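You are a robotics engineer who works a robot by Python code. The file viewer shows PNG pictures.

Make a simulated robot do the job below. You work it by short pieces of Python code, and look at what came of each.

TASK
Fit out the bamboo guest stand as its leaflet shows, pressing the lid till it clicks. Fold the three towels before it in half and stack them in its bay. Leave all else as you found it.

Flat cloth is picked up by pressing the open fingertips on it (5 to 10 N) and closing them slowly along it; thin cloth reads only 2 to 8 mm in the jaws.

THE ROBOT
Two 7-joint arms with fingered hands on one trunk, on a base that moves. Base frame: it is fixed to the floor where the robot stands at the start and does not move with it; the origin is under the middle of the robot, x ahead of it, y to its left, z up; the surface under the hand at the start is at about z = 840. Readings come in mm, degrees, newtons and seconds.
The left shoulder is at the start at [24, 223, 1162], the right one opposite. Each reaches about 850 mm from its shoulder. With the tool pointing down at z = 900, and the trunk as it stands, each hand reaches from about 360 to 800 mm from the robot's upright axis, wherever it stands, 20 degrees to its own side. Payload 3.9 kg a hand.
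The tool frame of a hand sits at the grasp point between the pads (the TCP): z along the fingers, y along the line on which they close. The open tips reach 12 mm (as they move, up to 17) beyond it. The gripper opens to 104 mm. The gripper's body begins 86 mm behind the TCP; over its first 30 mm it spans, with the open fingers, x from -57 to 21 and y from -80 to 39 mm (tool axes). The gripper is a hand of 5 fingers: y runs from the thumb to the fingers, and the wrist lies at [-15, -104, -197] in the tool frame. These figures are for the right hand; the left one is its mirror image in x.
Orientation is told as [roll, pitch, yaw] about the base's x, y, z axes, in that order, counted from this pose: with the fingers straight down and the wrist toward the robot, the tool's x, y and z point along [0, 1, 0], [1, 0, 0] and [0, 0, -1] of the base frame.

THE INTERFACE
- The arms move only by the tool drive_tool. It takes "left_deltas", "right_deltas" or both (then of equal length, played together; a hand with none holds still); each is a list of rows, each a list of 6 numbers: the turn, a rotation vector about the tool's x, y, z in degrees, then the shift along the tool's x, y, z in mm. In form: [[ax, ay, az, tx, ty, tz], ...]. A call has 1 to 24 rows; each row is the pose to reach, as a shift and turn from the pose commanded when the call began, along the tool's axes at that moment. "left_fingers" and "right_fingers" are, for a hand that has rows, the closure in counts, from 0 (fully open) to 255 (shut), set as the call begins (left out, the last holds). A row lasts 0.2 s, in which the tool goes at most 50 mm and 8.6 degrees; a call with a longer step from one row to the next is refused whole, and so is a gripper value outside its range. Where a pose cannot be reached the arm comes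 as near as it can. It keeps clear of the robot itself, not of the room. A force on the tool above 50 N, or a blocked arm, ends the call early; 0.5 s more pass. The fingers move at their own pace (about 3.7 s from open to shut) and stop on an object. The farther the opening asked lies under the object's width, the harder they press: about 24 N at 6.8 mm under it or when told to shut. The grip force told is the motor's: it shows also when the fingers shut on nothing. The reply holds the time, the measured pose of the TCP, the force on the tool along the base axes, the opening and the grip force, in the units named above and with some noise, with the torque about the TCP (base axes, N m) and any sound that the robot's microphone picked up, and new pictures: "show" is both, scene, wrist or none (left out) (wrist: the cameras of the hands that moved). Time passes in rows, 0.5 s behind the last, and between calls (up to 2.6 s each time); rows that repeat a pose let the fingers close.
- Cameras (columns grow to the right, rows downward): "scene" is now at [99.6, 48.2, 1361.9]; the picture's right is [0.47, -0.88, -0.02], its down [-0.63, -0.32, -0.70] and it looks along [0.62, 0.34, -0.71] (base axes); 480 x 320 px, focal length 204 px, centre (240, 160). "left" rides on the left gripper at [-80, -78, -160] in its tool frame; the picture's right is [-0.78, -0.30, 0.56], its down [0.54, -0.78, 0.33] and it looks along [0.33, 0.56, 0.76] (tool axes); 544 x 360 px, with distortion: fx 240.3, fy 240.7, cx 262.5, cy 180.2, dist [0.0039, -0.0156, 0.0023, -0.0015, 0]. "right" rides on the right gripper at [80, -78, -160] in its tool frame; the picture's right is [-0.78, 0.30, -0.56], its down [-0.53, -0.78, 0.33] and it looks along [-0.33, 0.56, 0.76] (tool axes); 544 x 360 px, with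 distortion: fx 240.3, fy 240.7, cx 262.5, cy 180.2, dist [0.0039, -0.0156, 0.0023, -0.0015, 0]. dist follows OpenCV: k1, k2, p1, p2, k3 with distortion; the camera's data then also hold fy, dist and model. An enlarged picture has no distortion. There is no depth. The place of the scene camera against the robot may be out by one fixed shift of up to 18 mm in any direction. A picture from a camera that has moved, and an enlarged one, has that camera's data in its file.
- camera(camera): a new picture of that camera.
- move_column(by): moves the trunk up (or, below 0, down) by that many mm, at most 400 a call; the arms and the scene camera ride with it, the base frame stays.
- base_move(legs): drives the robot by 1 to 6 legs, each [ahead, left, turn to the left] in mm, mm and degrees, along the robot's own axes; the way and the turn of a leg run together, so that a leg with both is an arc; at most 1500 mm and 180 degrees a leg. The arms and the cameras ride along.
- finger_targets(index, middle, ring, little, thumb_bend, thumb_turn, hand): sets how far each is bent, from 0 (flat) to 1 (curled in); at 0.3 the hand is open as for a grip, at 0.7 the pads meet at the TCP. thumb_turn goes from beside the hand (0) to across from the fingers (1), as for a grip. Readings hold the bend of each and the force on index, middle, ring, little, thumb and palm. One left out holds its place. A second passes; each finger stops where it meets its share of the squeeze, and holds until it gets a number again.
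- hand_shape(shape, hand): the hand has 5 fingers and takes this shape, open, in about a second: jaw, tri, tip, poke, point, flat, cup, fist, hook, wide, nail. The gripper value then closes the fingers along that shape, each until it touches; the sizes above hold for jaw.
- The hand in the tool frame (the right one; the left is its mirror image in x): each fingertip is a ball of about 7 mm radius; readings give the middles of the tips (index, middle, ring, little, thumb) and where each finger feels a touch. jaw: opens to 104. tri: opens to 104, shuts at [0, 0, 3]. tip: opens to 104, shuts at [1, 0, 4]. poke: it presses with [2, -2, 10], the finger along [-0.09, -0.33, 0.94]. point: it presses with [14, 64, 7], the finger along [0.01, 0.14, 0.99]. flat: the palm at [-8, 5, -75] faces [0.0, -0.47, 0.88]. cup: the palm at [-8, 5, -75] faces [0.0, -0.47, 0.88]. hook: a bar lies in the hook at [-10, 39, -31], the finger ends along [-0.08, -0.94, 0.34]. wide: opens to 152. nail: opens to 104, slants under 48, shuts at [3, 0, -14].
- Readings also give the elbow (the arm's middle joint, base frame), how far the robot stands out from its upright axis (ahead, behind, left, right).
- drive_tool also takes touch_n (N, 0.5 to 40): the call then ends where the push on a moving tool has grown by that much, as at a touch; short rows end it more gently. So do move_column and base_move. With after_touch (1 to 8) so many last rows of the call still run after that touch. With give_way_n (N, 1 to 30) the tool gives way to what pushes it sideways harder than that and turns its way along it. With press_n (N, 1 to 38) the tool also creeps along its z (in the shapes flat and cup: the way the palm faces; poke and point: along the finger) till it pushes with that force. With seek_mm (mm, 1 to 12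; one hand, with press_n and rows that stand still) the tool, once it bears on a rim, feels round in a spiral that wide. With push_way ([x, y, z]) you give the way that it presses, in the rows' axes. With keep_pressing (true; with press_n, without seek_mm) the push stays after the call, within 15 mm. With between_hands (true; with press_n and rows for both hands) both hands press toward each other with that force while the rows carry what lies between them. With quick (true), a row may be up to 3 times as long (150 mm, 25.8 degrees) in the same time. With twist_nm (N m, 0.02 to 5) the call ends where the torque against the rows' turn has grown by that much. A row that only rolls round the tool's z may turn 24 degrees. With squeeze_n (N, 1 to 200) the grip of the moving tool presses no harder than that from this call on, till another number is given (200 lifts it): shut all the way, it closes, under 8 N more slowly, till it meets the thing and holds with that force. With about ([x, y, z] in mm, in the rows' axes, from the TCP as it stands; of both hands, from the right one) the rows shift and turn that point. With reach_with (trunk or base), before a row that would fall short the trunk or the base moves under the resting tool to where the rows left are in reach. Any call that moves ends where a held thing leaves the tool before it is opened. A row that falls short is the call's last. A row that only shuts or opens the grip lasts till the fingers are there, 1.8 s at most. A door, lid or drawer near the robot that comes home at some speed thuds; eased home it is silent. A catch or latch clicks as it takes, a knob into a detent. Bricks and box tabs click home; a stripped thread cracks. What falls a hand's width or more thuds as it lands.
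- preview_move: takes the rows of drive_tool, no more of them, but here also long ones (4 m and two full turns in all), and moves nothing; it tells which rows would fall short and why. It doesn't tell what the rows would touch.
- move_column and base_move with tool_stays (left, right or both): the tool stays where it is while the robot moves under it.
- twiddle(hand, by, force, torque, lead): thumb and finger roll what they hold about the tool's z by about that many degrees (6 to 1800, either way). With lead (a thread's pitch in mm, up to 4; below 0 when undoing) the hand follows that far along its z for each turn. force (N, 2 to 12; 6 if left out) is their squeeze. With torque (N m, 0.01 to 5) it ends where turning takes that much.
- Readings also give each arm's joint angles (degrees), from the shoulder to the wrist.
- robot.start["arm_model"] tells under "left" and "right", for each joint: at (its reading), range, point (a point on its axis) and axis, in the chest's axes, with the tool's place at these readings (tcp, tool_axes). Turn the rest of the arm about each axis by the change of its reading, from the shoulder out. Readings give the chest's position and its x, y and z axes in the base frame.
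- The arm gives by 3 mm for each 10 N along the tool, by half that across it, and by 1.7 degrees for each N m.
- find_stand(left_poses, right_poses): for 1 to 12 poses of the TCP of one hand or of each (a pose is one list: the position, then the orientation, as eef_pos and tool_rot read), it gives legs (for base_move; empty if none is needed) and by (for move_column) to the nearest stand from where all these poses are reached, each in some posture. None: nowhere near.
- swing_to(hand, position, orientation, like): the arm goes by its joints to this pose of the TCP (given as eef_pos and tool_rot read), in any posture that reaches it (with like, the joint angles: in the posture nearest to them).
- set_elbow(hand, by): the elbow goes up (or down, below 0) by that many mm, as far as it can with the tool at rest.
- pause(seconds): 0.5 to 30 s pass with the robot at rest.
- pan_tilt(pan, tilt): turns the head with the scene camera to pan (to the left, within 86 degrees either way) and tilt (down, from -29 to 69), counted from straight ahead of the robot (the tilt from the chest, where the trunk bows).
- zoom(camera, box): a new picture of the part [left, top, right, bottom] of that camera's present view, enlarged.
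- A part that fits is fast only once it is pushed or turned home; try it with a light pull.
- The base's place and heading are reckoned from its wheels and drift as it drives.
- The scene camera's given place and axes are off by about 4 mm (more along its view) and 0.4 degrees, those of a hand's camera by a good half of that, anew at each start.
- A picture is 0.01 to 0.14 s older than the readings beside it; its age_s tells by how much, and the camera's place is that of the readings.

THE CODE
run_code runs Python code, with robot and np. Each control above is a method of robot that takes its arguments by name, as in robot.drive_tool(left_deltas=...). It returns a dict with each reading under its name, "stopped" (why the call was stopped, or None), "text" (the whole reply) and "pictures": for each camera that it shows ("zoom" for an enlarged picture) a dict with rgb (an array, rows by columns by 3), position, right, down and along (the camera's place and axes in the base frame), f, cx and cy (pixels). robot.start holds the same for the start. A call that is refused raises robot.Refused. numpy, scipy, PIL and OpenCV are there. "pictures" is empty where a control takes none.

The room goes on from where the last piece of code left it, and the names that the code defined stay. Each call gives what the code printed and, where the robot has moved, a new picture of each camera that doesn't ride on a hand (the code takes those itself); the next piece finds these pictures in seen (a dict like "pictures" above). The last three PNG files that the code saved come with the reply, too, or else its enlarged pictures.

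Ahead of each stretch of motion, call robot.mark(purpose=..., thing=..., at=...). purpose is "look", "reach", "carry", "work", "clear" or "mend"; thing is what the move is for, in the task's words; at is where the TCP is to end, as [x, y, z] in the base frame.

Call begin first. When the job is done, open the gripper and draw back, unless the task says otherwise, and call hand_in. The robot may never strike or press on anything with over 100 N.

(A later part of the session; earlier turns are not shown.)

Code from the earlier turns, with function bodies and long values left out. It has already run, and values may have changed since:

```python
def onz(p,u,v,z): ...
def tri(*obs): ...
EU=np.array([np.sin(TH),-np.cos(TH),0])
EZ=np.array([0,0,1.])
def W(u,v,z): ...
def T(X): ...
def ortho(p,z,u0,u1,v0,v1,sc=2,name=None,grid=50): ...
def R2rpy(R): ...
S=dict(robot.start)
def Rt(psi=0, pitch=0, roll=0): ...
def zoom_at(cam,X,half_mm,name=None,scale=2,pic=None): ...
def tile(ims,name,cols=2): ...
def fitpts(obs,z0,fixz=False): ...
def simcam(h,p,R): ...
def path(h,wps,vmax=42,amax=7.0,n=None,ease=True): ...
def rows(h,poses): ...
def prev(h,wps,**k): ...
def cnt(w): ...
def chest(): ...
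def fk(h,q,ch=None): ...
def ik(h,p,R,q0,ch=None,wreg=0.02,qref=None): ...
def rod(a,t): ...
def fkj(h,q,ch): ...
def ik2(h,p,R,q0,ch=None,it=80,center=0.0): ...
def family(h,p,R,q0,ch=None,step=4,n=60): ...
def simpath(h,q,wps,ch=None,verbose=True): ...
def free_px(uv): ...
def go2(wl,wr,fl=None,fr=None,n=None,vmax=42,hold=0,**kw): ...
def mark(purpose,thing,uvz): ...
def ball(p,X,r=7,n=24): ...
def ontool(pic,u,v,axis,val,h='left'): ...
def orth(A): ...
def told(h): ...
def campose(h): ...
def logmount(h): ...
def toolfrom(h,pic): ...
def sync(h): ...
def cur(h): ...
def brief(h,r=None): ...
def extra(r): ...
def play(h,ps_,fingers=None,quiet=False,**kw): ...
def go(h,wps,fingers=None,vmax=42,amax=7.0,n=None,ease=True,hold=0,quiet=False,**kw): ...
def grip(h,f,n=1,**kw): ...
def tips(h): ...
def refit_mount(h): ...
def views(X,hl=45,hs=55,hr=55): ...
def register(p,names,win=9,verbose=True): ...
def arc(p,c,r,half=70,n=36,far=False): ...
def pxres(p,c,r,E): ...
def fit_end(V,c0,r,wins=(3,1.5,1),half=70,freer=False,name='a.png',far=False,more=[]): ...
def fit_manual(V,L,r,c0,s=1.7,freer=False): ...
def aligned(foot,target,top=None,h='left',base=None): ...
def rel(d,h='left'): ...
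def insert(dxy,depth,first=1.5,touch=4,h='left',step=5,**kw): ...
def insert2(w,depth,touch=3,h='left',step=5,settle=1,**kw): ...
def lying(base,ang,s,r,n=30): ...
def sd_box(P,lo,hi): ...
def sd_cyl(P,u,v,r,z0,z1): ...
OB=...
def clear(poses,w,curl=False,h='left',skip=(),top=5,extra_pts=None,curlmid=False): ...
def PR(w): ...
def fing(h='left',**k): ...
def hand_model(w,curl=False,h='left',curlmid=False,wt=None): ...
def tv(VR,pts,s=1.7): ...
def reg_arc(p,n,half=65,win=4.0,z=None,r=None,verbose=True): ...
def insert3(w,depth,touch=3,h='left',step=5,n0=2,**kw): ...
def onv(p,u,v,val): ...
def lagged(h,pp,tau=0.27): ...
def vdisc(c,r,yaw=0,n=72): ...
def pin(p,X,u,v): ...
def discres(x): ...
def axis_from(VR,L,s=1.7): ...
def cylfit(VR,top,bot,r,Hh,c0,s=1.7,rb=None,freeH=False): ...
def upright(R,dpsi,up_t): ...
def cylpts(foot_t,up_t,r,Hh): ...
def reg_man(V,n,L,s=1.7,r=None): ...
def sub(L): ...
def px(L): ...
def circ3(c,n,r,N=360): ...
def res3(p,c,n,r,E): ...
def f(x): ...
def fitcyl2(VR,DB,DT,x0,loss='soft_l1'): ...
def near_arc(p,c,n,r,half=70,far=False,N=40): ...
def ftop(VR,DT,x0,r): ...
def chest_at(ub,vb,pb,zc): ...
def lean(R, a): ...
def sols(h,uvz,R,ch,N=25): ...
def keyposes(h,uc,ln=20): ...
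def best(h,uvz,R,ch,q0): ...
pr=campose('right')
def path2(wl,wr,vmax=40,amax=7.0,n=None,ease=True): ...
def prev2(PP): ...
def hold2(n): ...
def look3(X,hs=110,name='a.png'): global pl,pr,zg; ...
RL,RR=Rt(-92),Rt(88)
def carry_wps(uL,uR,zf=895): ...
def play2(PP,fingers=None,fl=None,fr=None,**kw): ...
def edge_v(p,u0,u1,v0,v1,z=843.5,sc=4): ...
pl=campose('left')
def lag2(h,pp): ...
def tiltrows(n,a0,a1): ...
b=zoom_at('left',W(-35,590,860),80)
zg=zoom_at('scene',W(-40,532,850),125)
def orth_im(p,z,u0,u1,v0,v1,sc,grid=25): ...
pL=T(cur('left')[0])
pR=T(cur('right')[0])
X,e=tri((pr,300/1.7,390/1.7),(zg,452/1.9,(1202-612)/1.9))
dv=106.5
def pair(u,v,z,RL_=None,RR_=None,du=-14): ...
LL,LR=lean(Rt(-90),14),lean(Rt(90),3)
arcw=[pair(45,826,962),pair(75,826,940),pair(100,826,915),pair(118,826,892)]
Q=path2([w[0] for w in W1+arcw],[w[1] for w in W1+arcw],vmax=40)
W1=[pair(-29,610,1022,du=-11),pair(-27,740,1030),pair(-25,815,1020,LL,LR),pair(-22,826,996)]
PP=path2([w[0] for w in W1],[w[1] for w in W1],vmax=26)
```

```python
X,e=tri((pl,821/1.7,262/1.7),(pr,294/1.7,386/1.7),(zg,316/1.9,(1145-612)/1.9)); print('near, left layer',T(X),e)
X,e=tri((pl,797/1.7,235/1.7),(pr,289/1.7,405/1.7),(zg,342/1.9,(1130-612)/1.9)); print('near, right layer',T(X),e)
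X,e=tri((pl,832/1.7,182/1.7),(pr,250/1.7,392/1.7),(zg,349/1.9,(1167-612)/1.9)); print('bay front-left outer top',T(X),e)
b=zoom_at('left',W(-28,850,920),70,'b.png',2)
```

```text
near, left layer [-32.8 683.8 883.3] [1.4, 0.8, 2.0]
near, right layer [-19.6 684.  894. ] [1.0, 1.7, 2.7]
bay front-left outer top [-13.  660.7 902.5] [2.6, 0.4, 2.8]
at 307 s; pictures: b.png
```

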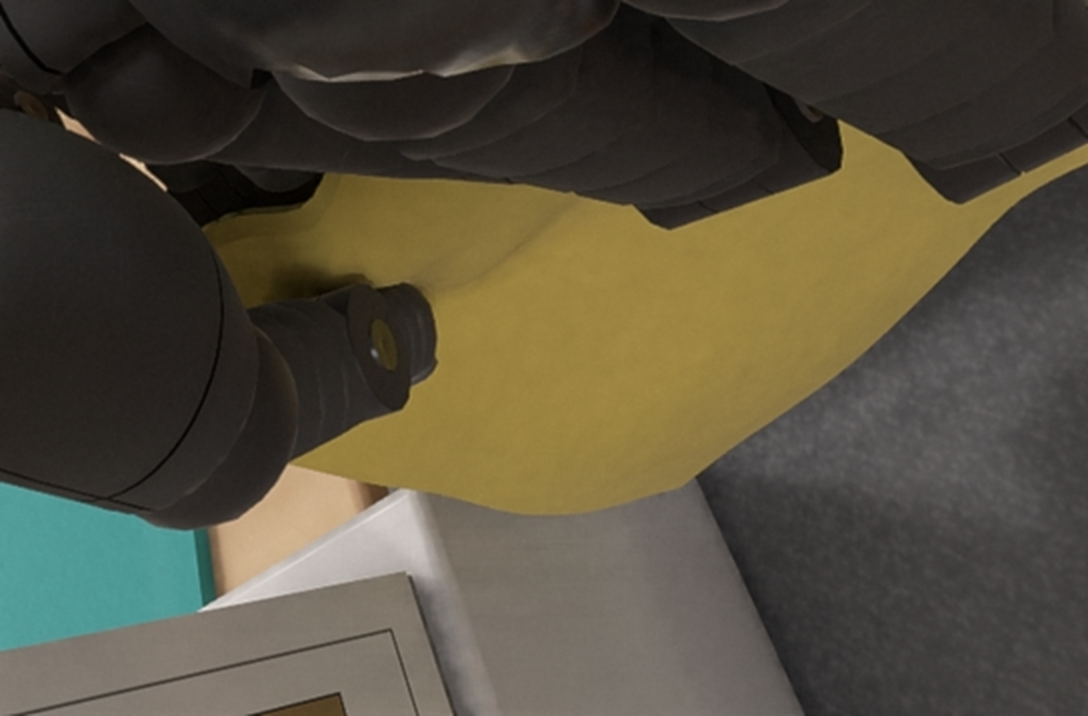

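```python
arcw=[pair(20,829,987,LL,LR),pair(60,829,968),pair(92,829,945),pair(106,829,920),pair(112,829,899)]
PP=path2([w[0] for w in arcw],[w[1] for w in arcw],vmax=15); print(len(PP['left']))
for h in PP: clear(lagged(h,PP[h]),10,h=h,top=2); clear(PP[h][-1:],56,h=h,top=2)
mark('carry','yellow towel',(112,829,899))
r=play2(PP)
look3((80,777,880),130)
```

```text
13
clearance [((19.2, 'little', 85), 'wallB'), ((25.0, 'middle', 85), 'wallR')]
clearance [((10.0, 'middle', 0), 'wallR'), ((18.7, 'little', 0), 'wallB')]
clearance [((37.0, 'thumb', 85), 'wallR'), ((39.5, 'index', 85), 'wallF')]
clearance [((20.6, 'thumb', 0), 'wallR'), ((39.5, 'index', 0), 'wallF')]
left t 310.1 uvz [112.1 829.8 896.6] rpy [ 13.6   0.  -90. ] F [ 0.7 -2.2  1. ] M [ 0.09 -0.01  0.05] w 0.0 ff 8.1 [0.0, 0.0, 0.0, 0.0, 0.0, 0.0] stop None
   cam-derived [111.9 829.9 896.7] cmd [112. 829. 899.] q [ 64.   0. -46.  29.  75. -63. -84.] el [ -84.  508. 1134.] tips [[-6.6, 2.1, 4.1], [10.7, 3.6, 3.4], [27.5, 0.7, 0.2], [42.0, 2.1, -12.5], [-0.5, -14.7, 3.2]]
right t 310.1 uvz [101.4 722.1 897.8] rpy [-2.9  0.2 89.7] F [-0.3  1.5 -0.4] M [ 0.   -0.05 -0.01] w 0.9 ff 7.8 [0.0, 0.1, 0.0, 0.1, 0.0, 0.0] stop None
   cam-derived [101.4 722.  897.8] cmd [ 98.  722.5 899. ] q [ 68.  14. -82.  62.  97. -55. -54.] el [ 413.  508. 1146.] tips [[5.2, 2.2, 3.7], [-10.6, 2.0, 3.7], [-27.9, 0.3, 0.9], [-42.9, 2.6, -11.2], [0.3, -16.0, 2.5]]
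at 310 s; pictures: scene, a.png
```

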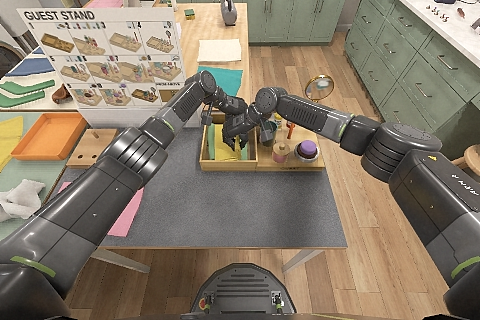

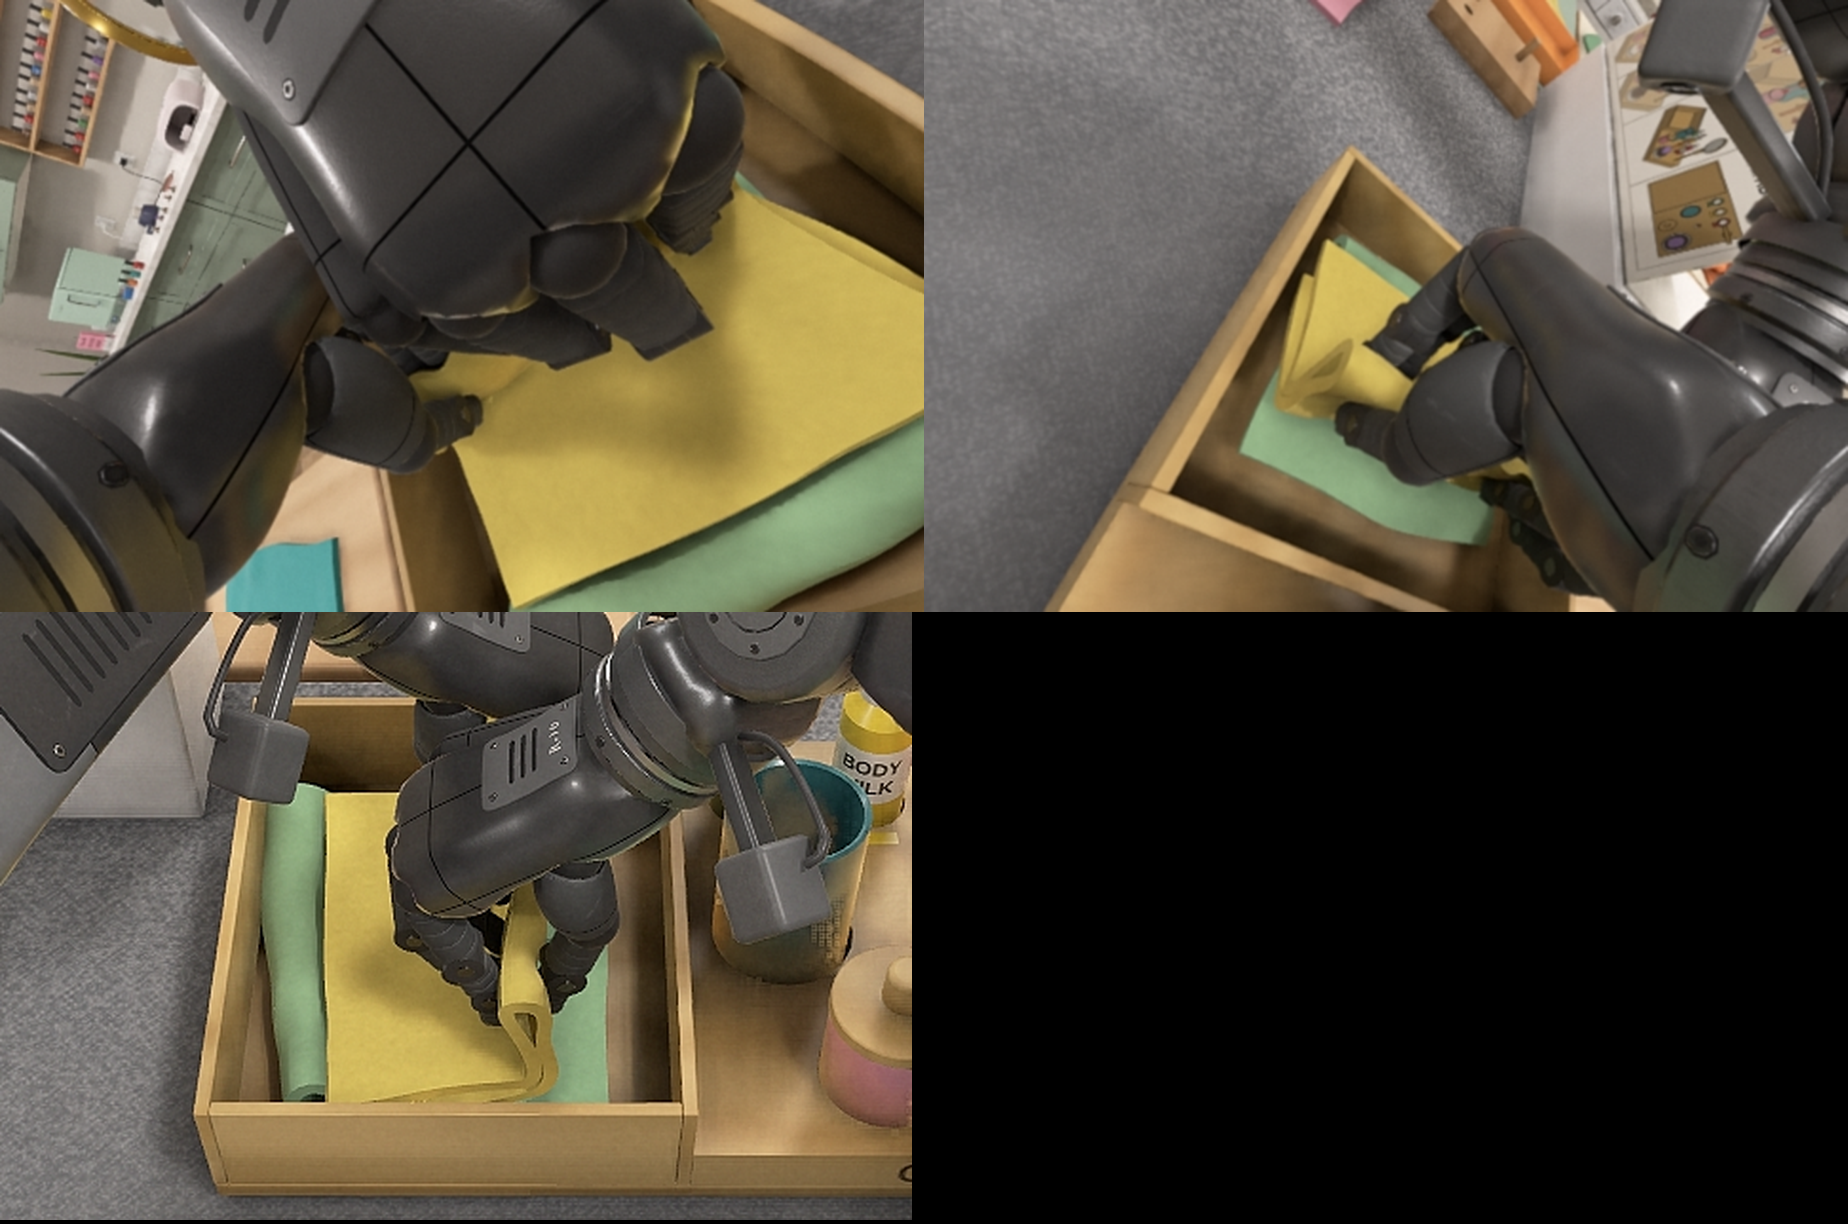

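```python
arcw=[pair(126,829,902,LL,LR,du=-13)]
PP=path2([w[0] for w in arcw],[w[1] for w in arcw],n=3)
for h in PP: clear(PP[h][-1:],10,h=h,top=3); clear([(PP[h][-1][0]-EU*5+EZ*4,PP[h][-1][1])],44,h=h,top=3)
mark('carry','yellow towel',(126,829,902))
r=play2(PP)
look3((100,777,880),110)
```

```text
clearance [((15.3, 'middle', 0), 'wallR'), ((20.3, 'ring', 0), 'green'), ((21.0, 'little', 0), 'wallB')]
clearance [((11.0, 'index', 0), 'wallR'), ((16.5, 'ring', 0), 'green'), ((24.2, 'little', 0), 'wallB')]
clearance [((27.0, 'thumb', 0), 'wallR'), ((39.8, 'index', 0), 'wallF'), ((40.7, 'thumb', 0), 'tumbler')]
clearance [((20.5, 'thumb', 0), 'wallR'), ((40.0, 'thumb', 0), 'tumbler'), ((40.2, 'index', 0), 'wallF')]
left t 311.1 uvz [125.9 830.  899.3] rpy [ 13.6   0.  -90. ] F [ 0.2 -3.1  0.7] M [ 0.05 -0.08  0.08] w 0.0 ff 8.2 [0.0, 0.1, 0.0, 0.0, 0.0, 0.1] stop None
   cam-derived [125.9 830.  899.3] cmd [126. 829. 902.] q [ 65.  -2. -46.  27.  74. -63. -84.] el [ -73.  510. 1138.] tips [[-6.6, 2.1, 4.1], [10.7, 3.6, 3.4], [27.5, 0.7, 0.2], [42.0, 2.1, -12.5], [-0.5, -14.7, 3.2]]
right t 311.1 uvz [116.2 722.1 900.9] rpy [-3.   0.1 89.7] F [-0.9  1.9 -0.4] M [-0.05 -0.08  0.01] w 0.9 ff 8.4 [0.1, 0.0, 0.0, 0.0, 0.0, 0.0] stop None
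   cam-derived [116.2 722.  900.9] cmd [113.  722.5 902. ] q [ 68.  17. -81.  64.  97. -55. -54.] el [ 426.  506. 1147.] tips [[5.2, 2.2, 3.7], [-10.6, 2.0, 3.7], [-27.9, 0.3, 0.9], [-42.9, 2.6, -11.2], [0.3, -16.0, 2.5]]
at 311 s; pictures: scene, a.png
```

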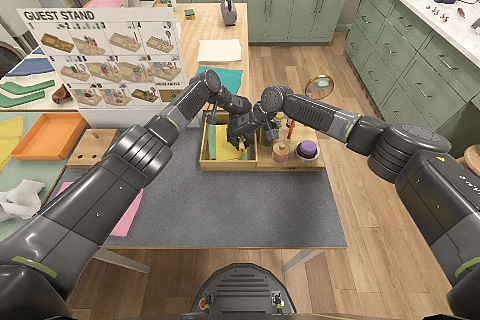

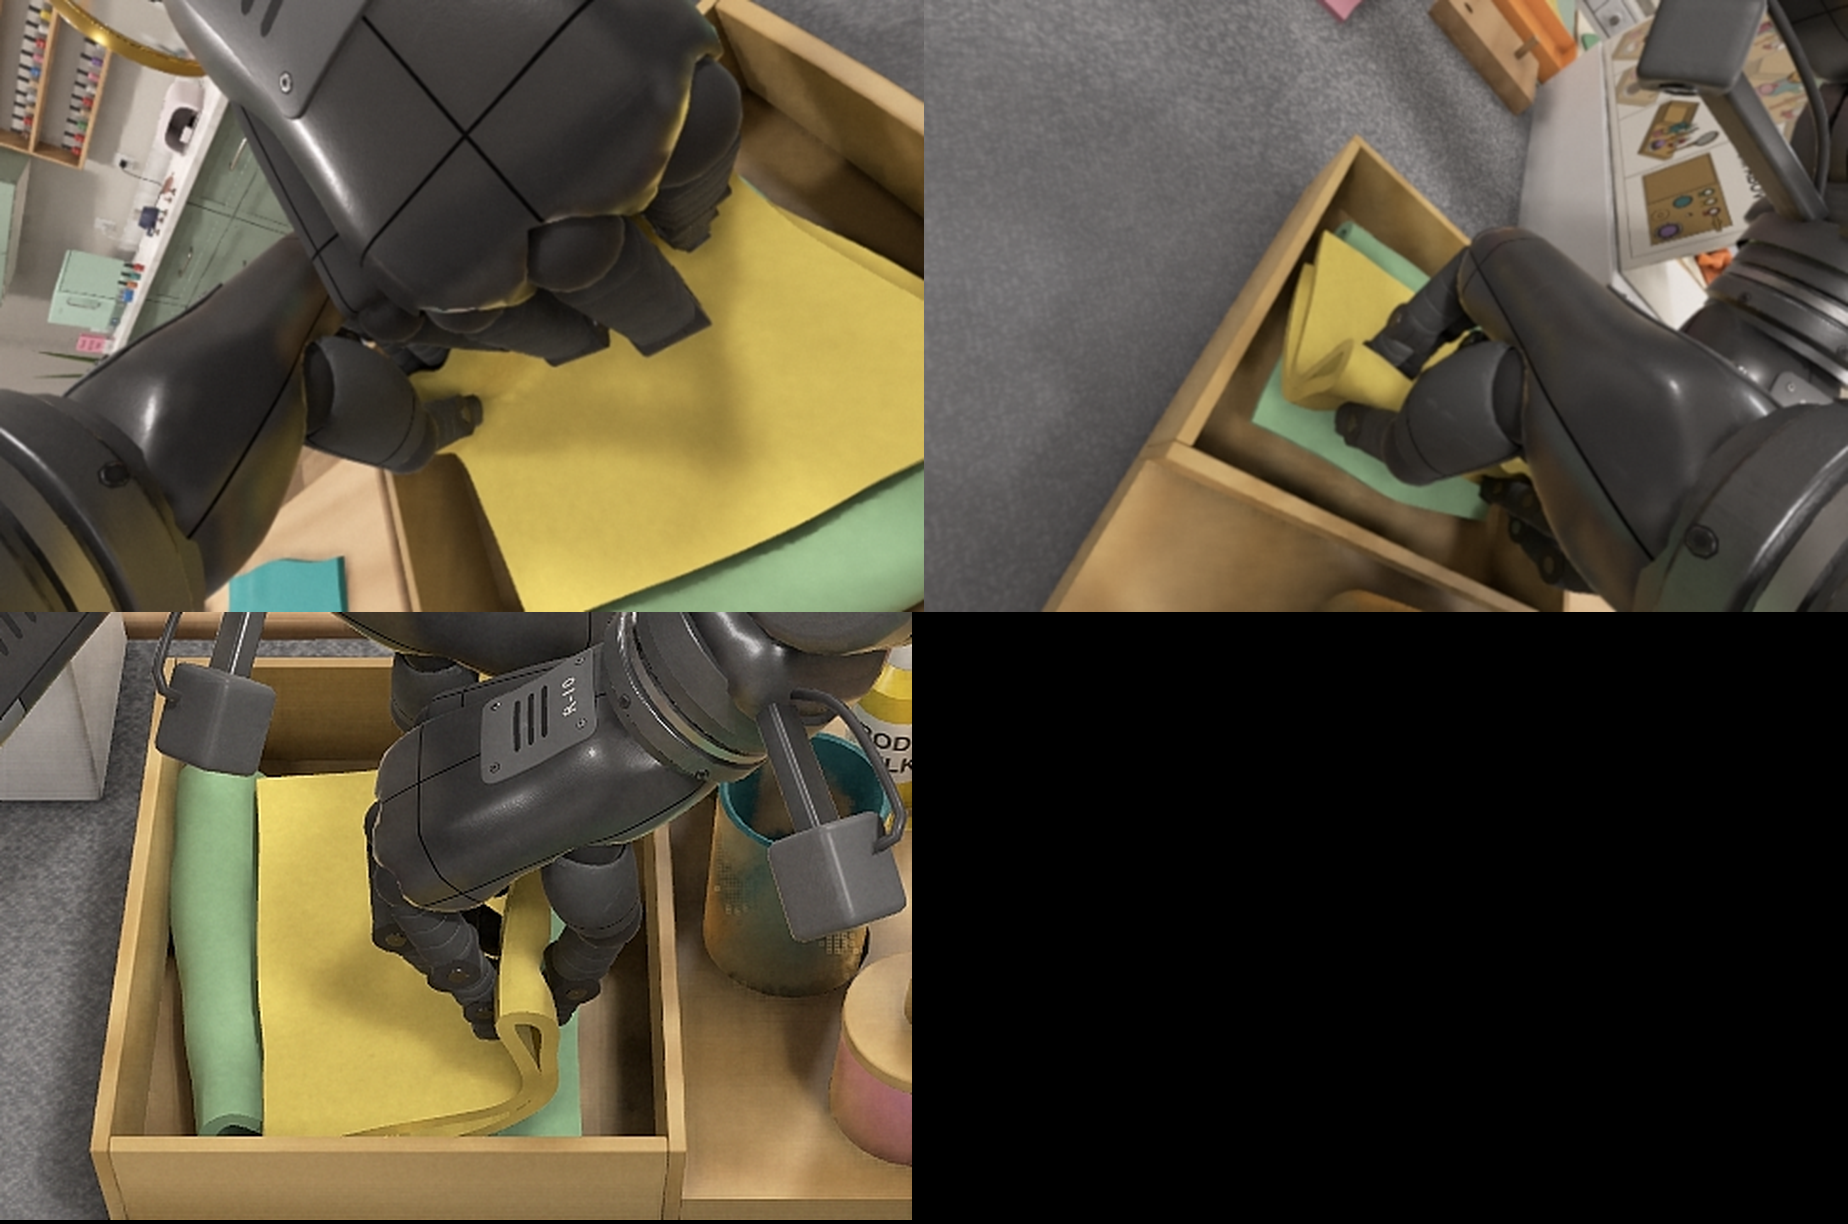

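```python
mark('clear','yellow towel',(126,829,900))
print(S['left_bend'],S['right_bend'])
r=fing('right',thumb_bend=0.48)
r=fing('left',index=0.57,middle=0.57,ring=0.57,little=0.57)
look3((100,777,880),110)
```

```text
[0.7, 0.71, 0.72, 0.72, 0.65, 1.0] [0.7, 0.71, 0.71, 0.72, 0.64, 1.0]
right t 312.6 uvz [115.6 722.1 900.7] rpy [-2.9  0.2 89.7] F [-0.4 -0.1 -0.1] M [-0.03 -0.04  0.  ] w 17.6 ff 0.1 [0.0, 0.1, 0.1, 0.0, 0.0, 0.1] stop None
  > left_mean force: [-1.0, -0.73, 0.43]
  > right_mean force: [-0.18, 0.42, -0.23]
   bend [0.73, 0.72, 0.72, 0.72, 0.54, 1.0] tips [[5.5, -8.0, 0.0], [-10.5, 1.1, 1.9], [-27.9, 0.3, 0.9], [-42.9, 2.6, -11.2], [-4.6, -39.4, 2.6]]
left t 314.7 uvz [125.4 828.9 899.5] rpy [ 13.7   0.  -90.1] F [ 0.3 -0.6  0.3] M [ 0.11 -0.05  0.04] w 9.5 ff 0.0 [0.0, 0.0, 0.1, 0.1, 0.1, 0.1] stop None
  > left_mean force: [-0.65, -0.49, 0.36]
  > right_mean force: [-0.35, 0.07, -0.12]
   bend [0.57, 0.58, 0.65, 0.64, 0.78, 1.0] tips [[-6.4, 21.2, 6.7], [10.8, 22.3, 4.1], [27.2, 13.1, -1.2], [41.7, 16.9, -11.7], [-0.8, -1.9, -0.5]]
at 315 s; pictures: scene, a.png
```

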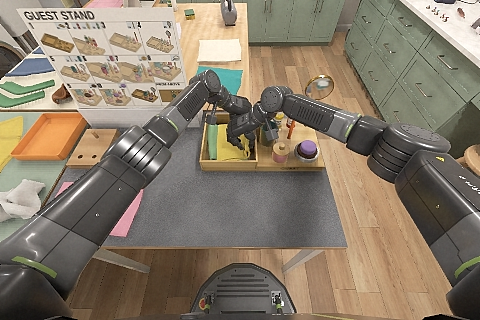

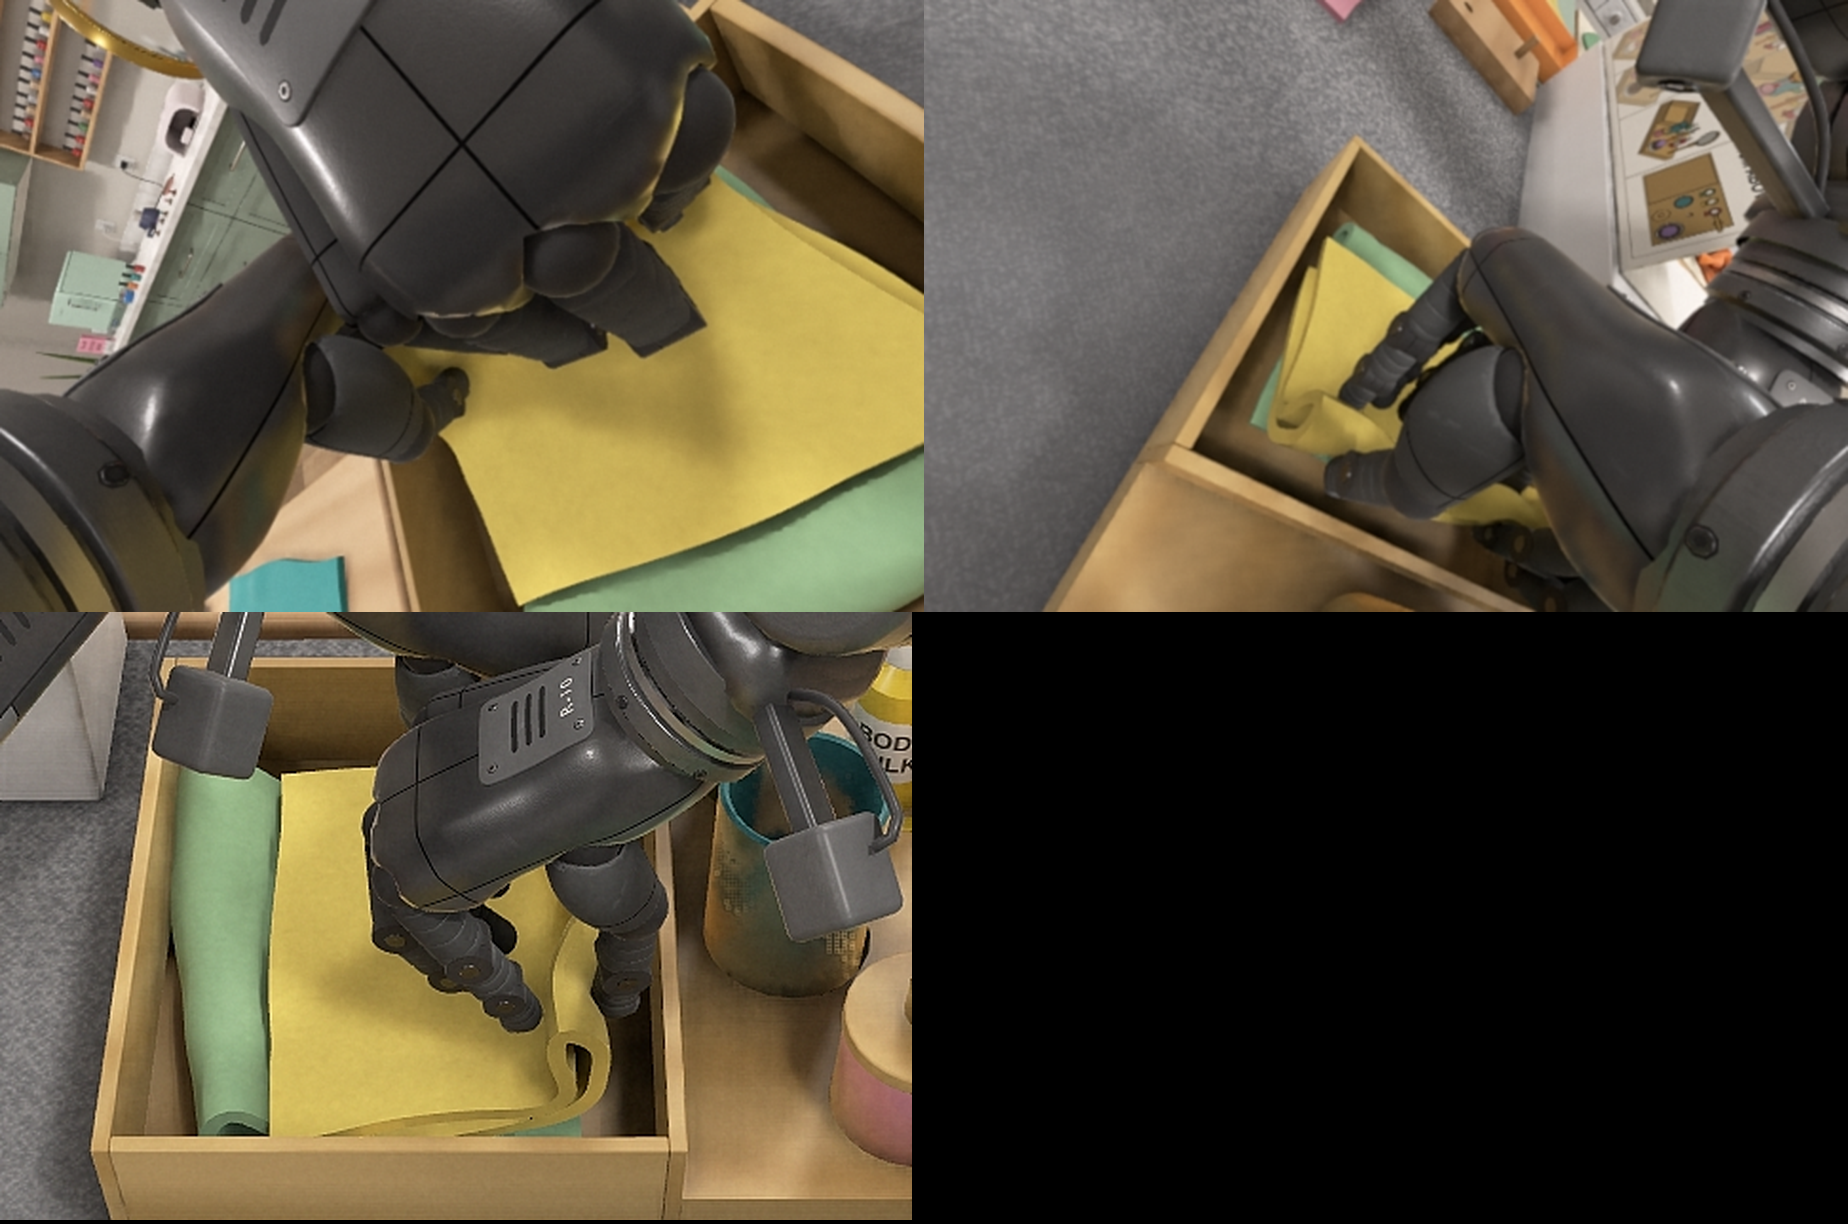

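```python
sync('left'); sync('right')
for h in ('left','right'): print(h,T(cur(h)[0]),S[h+'_fingertips'],S[h+'_bend'],S[h+'_finger forces'],S[h+'_force'])
look3((110,780,880),120)
```

```text
left [125.2 829.  899.4] [[-6.4, 21.2, 6.7], [10.8, 22.3, 4.1], [27.2, 13.1, -1.2], [41.7, 16.9, -11.7], [-0.8, -1.9, -0.5]] [0.57, 0.58, 0.65, 0.64, 0.78, 1.0] [0.0, 0.0, 0.1, 0.1, 0.1, 0.1] [-0.4, -0.6, 0.3]
right [115.3 722.  900.7] [[5.5, -8.0, 0.0], [-10.5, 1.1, 1.9], [-27.9, 0.3, 0.9], [-42.9, 2.6, -11.2], [-4.6, -39.4, 2.6]] [0.73, 0.72, 0.72, 0.72, 0.54, 1.0] [0.0, 0.0, 0.0, 0.1, 0.0, 0.0] [-0.2, 0.0, -0.1]
at 315 s; pictures: a.png
```

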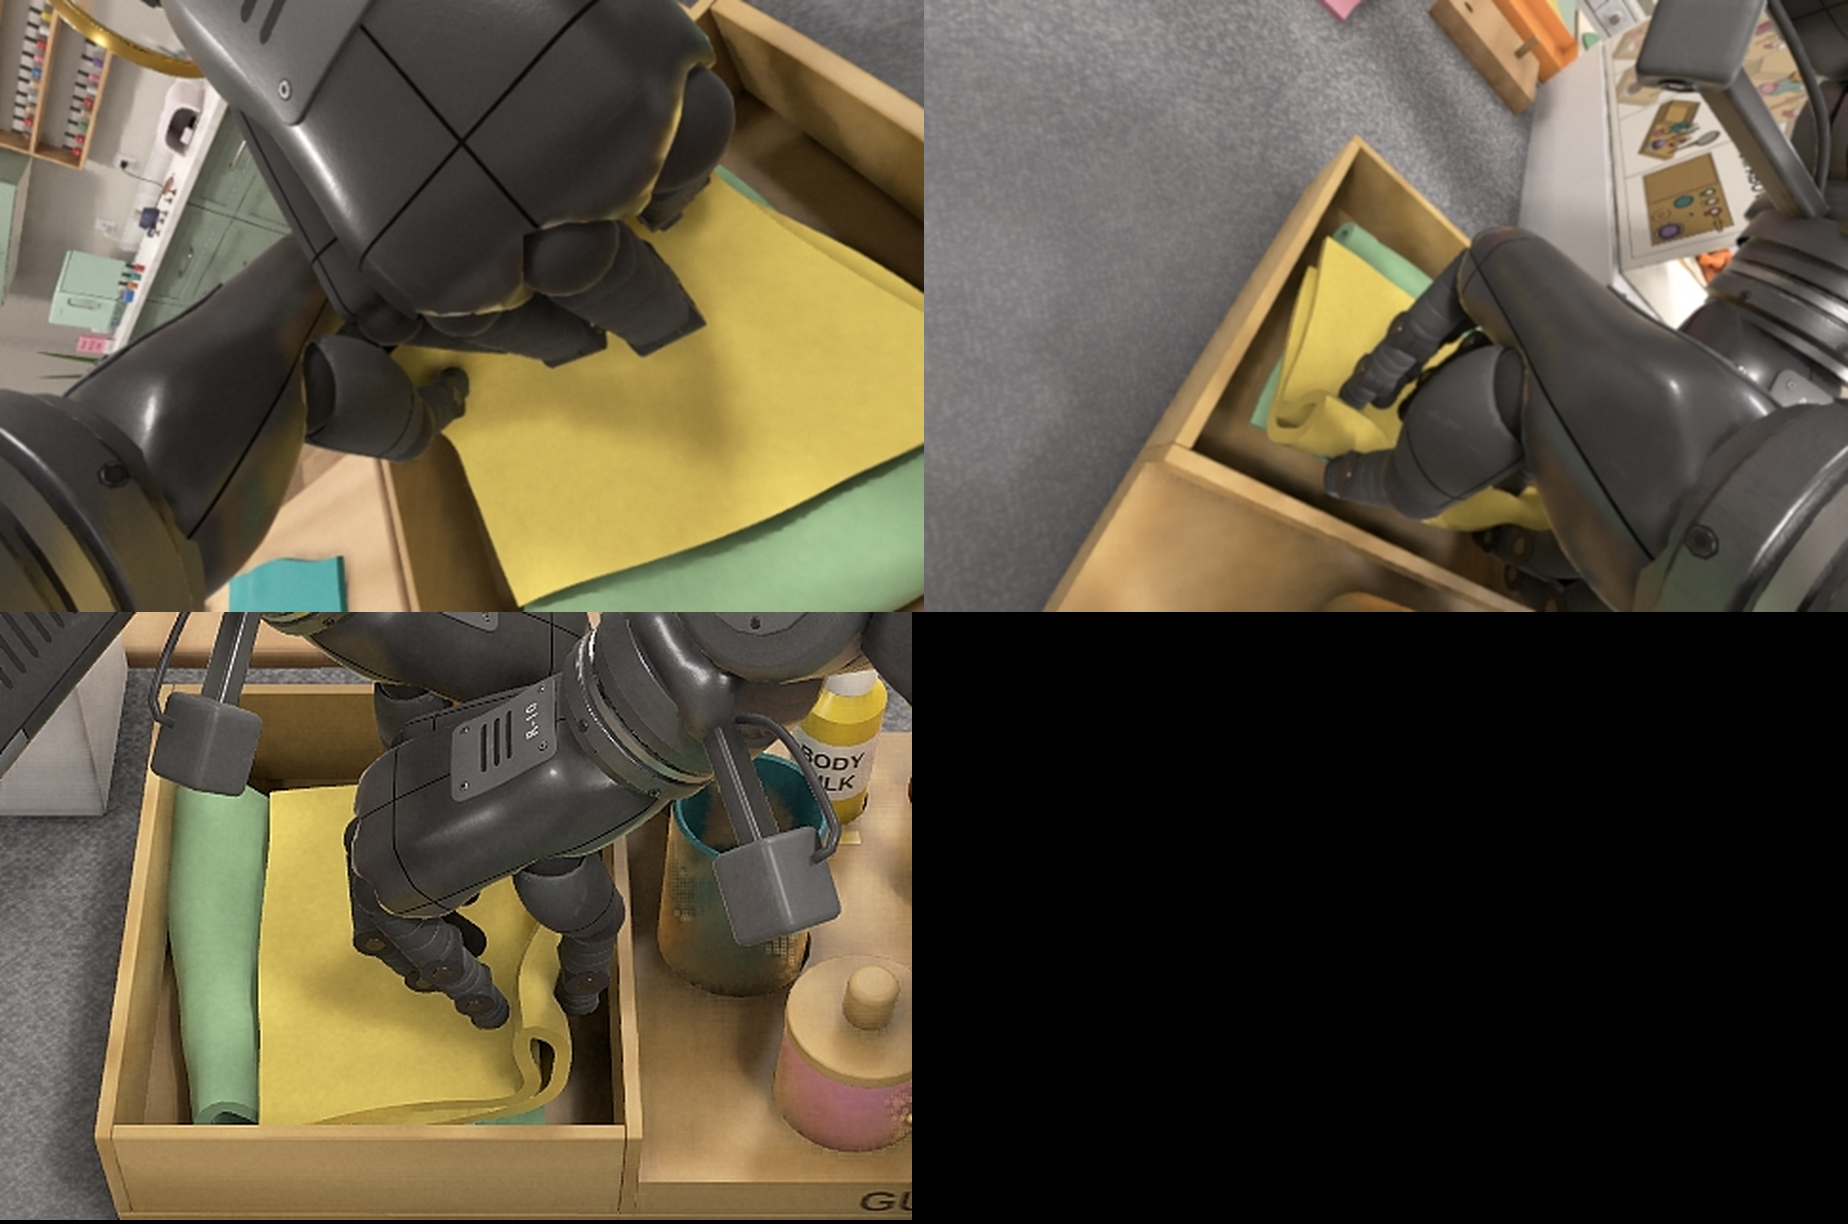

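```python
mark('clear','yellow towel',(125,829,965))
fing('left',thumb_bend=0.6)
sync('left'); sync('right')
PP=path2([((126,829,925),None),((126,829,965),None)],[((117,722,926),None),((117,722,965),None)],vmax=14)
print(len(PP['left']))
r=play2(PP)
look3((100,780,880),120)
```

```text
left t 316.5 uvz [125.1 829.1 899.5] rpy [ 13.7   0.  -90. ] F [ 0.4 -0.7  0.4] M [ 0.11 -0.05  0.04] w 38.1 ff 0.0 [0.0, 0.0, 0.0, 0.1, 0.0, 0.0] stop None
  > left_mean force: [-0.4, -0.69, 0.37]
  > right_mean force: [-0.37, 0.06, -0.15]
   bend [0.49, 0.56, 0.57, 0.56, 0.6, 1.0] tips [[-5.4, 32.0, 7.1], [10.6, 24.9, 4.3], [28.2, 25.2, -0.6], [41.8, 27.6, -13.0], [2.6, -21.0, 3.0]]
6
left t 318.1 uvz [126.2 829.5 966. ] rpy [ 13.7   0.  -90. ] F [ 0.6 -0.7  0.4] M [ 0.12 -0.03  0.04] w 40.0 ff 0.1 [0.0, 0.0, 0.0, 0.1, 0.1, 0.0] stop None
   cam-derived [126.1 829.6 966.1] cmd [126. 829. 965.] q [ 67.   2. -46.  40.  72. -69. -74.] el [ -95.  515. 1149.] tips [[-5.8, 34.3, 7.3], [10.6, 24.9, 4.3], [28.2, 25.2, -0.6], [41.8, 27.6, -13.0], [2.6, -21.0, 3.0]]
right t 318.1 uvz [116.7 722.1 965.2] rpy [-3.   0.2 89.7] F [-0.4 -0.1 -0.3] M [-0.02 -0.04 -0.01] w 17.6 ff 0.1 [0.0, 0.1, 0.0, 0.0, 0.0, 0.0] stop None
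   cam-derived [116.7 722.2 965.3] cmd [117. 722. 965.] q [ 74.  19. -81.  70.  98. -59. -48.] el [ 438.  513. 1180.] tips [[5.5, -8.0, 0.0], [-10.5, 1.1, 1.9], [-27.9, 0.3, 0.9], [-42.9, 2.6, -11.2], [-4.6, -39.4, 2.6]]
at 318 s; pictures: scene, a.png
```

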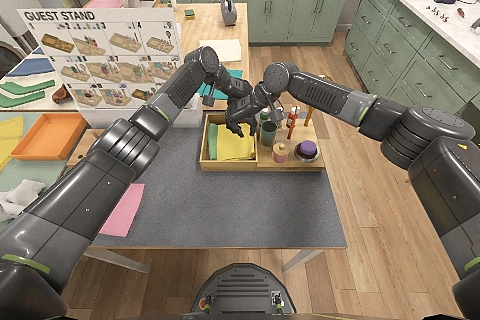

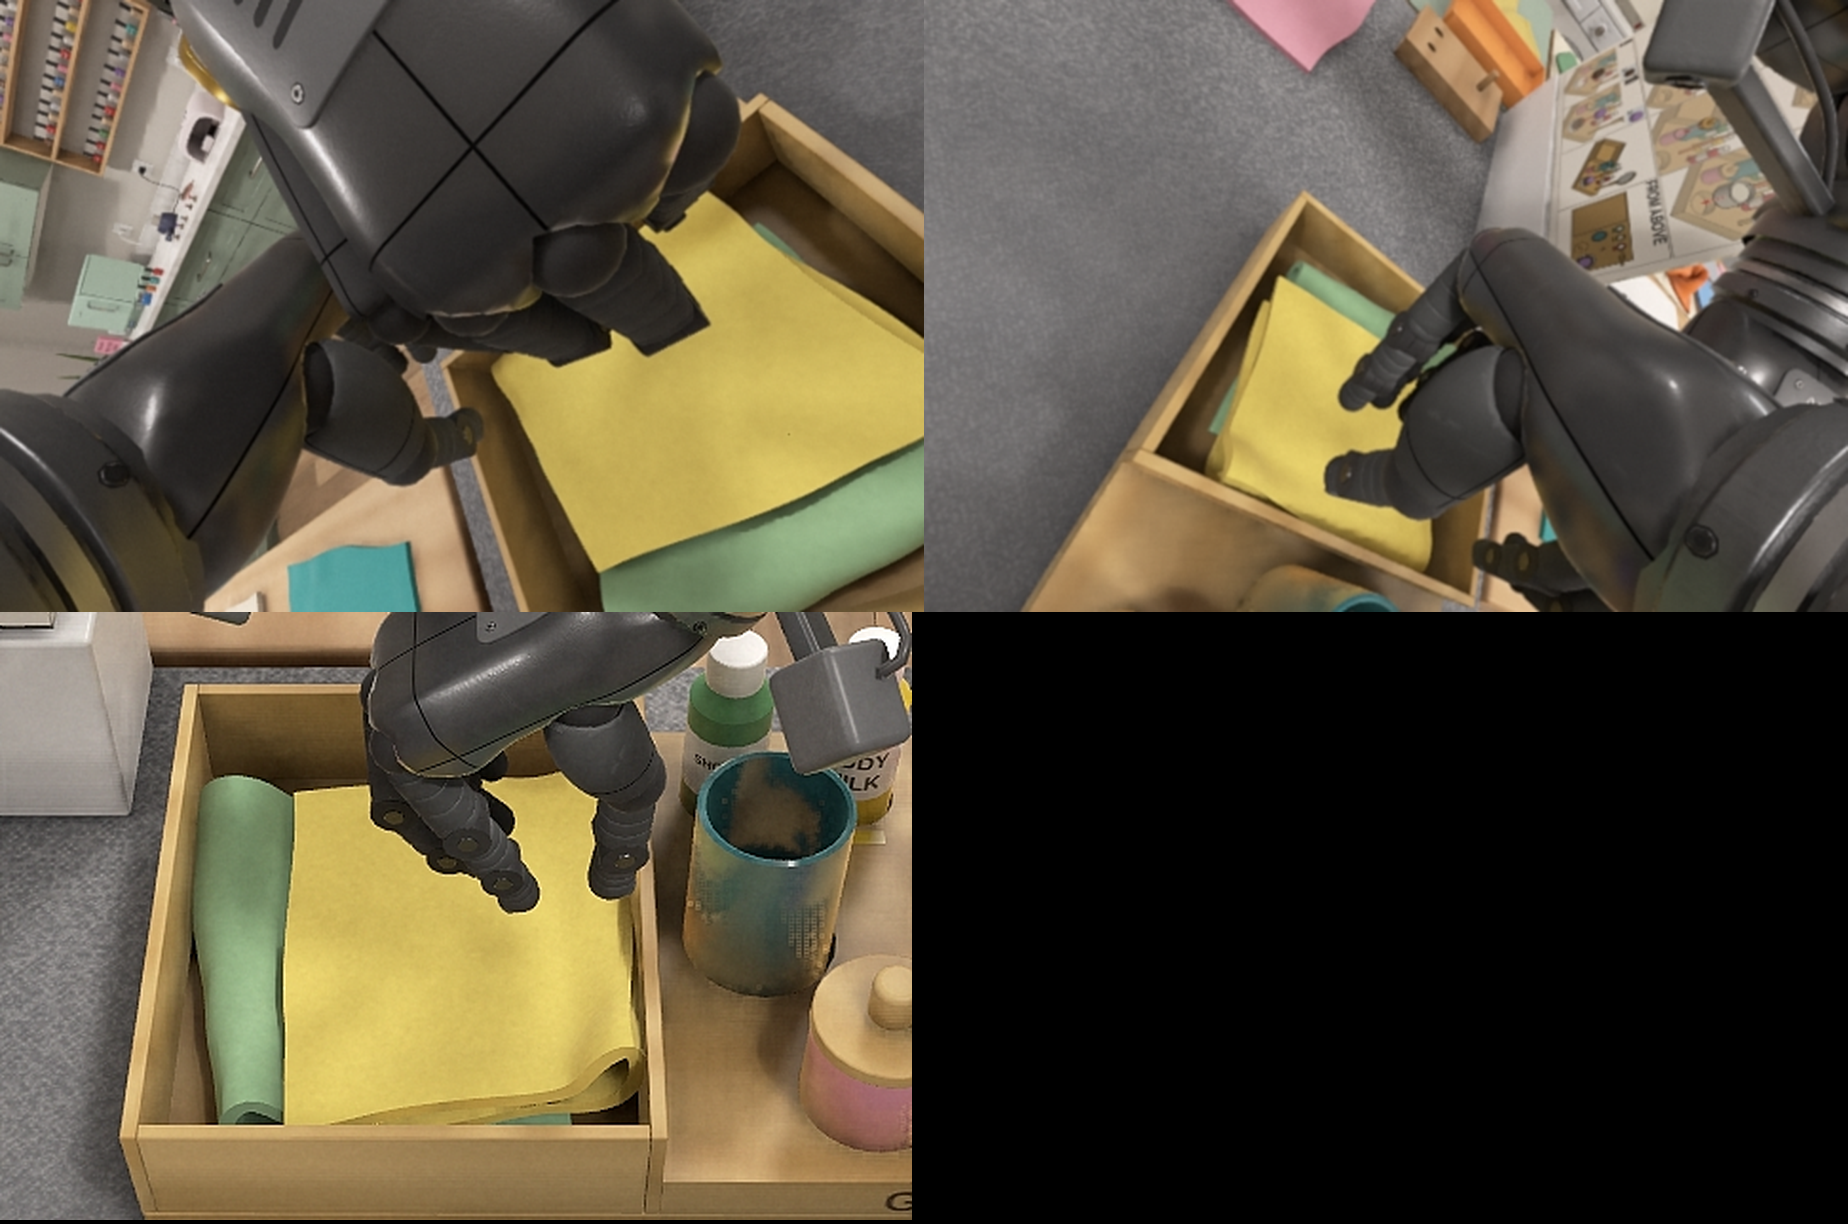

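```python
print(S['robot x, y, heading'],S['chest position'],S['chest axes'],S['stands out'])
print(OB)
pr=campose('right')
zg=zoom_at('scene',W(-330,540,840),190,'b.png')
ortho(zg,843,-560,-120,380,700,sc=2.5,name='c.png')
ortho(pr,843,-560,-120,380,700,sc=2.5,name='a.png')
```

```text
[238.5, -17.1, 29.2] [212.4, -28.5, 1265.6] [[0.8738, 0.4862, -0.0036], [-0.4862, 0.8738, 0.0003], [0.0033, 0.0015, 1.0]] [680.0, 310.0, 300.0, 380.0]
{'table': ('b', (-505, 410, 700), (420, 950, 840)), 'box': ('b', (-470, 872, 840), (-46, 990, 938)), 'leaflet': ('b', (-480, 873, 934), (-60, 900, 960)), 'leaflet2': ('b', (-480, 882, 1000), (-46, 930, 1060)), 'wallL': ('b', (-17, 662, 840), (-10, 892, 902)), 'wallR': ('b', (171, 662, 840), (178, 892, 902)), 'wallF': ('b', (-17, 662, 840), (178, 669, 902)), 'wallB': ('b', (-17, 885, 840), (178, 892, 902)), 'deck': ('b', (178, 660, 840), (402, 890, 876)), 'block': ('b', (-487, 668, 840), (-365, 838, 866)), 'post': ('c', 373.7, 850.5, 12, 854, 1000), 'brush': ('c', 298.3, 784.5, 6, 854, 1000), 'mirror': ('b', (327, 846, 1000), (419, 857, 1091)), 'green': ('c', 208.4, 850.4, 16.5, 854, 955), 'red': ('c', 314.5, 850.4, 16.5, 854, 954), 'dish': ('c', 350.3, 714.4, 41.6, 854, 890), 'drain': ('c', 350, 714, 34.2, 881, 898), 'soap': ('c', 349.5, 713.2, 25.6, 898, 919), 'tumbler': ('c', 218, 772.4, 28.5, 854, 950), 'jar': ('c', 255.5, 698.6, 28, 854, 921), 'leaflet1': ('b', (-480, 875.5, 960), (-60, 900, 1000)), 'yellow': ('c', 261.5, 850.4, 16.5, 854, 955), 'leaflet3': ('b', (-480, 892, 1060), (-46, 930, 1290)), 'brushhead': ('b', (292, 769, 1000), (305, 788, 1030)), 'knob': ('c', 255.5, 698.6, 9, 921, 939), 'floor': ('b', (-10, 669, 840), (171, 885, 846))}
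at 318 s; pictures: b.png, c.png, a.png
```

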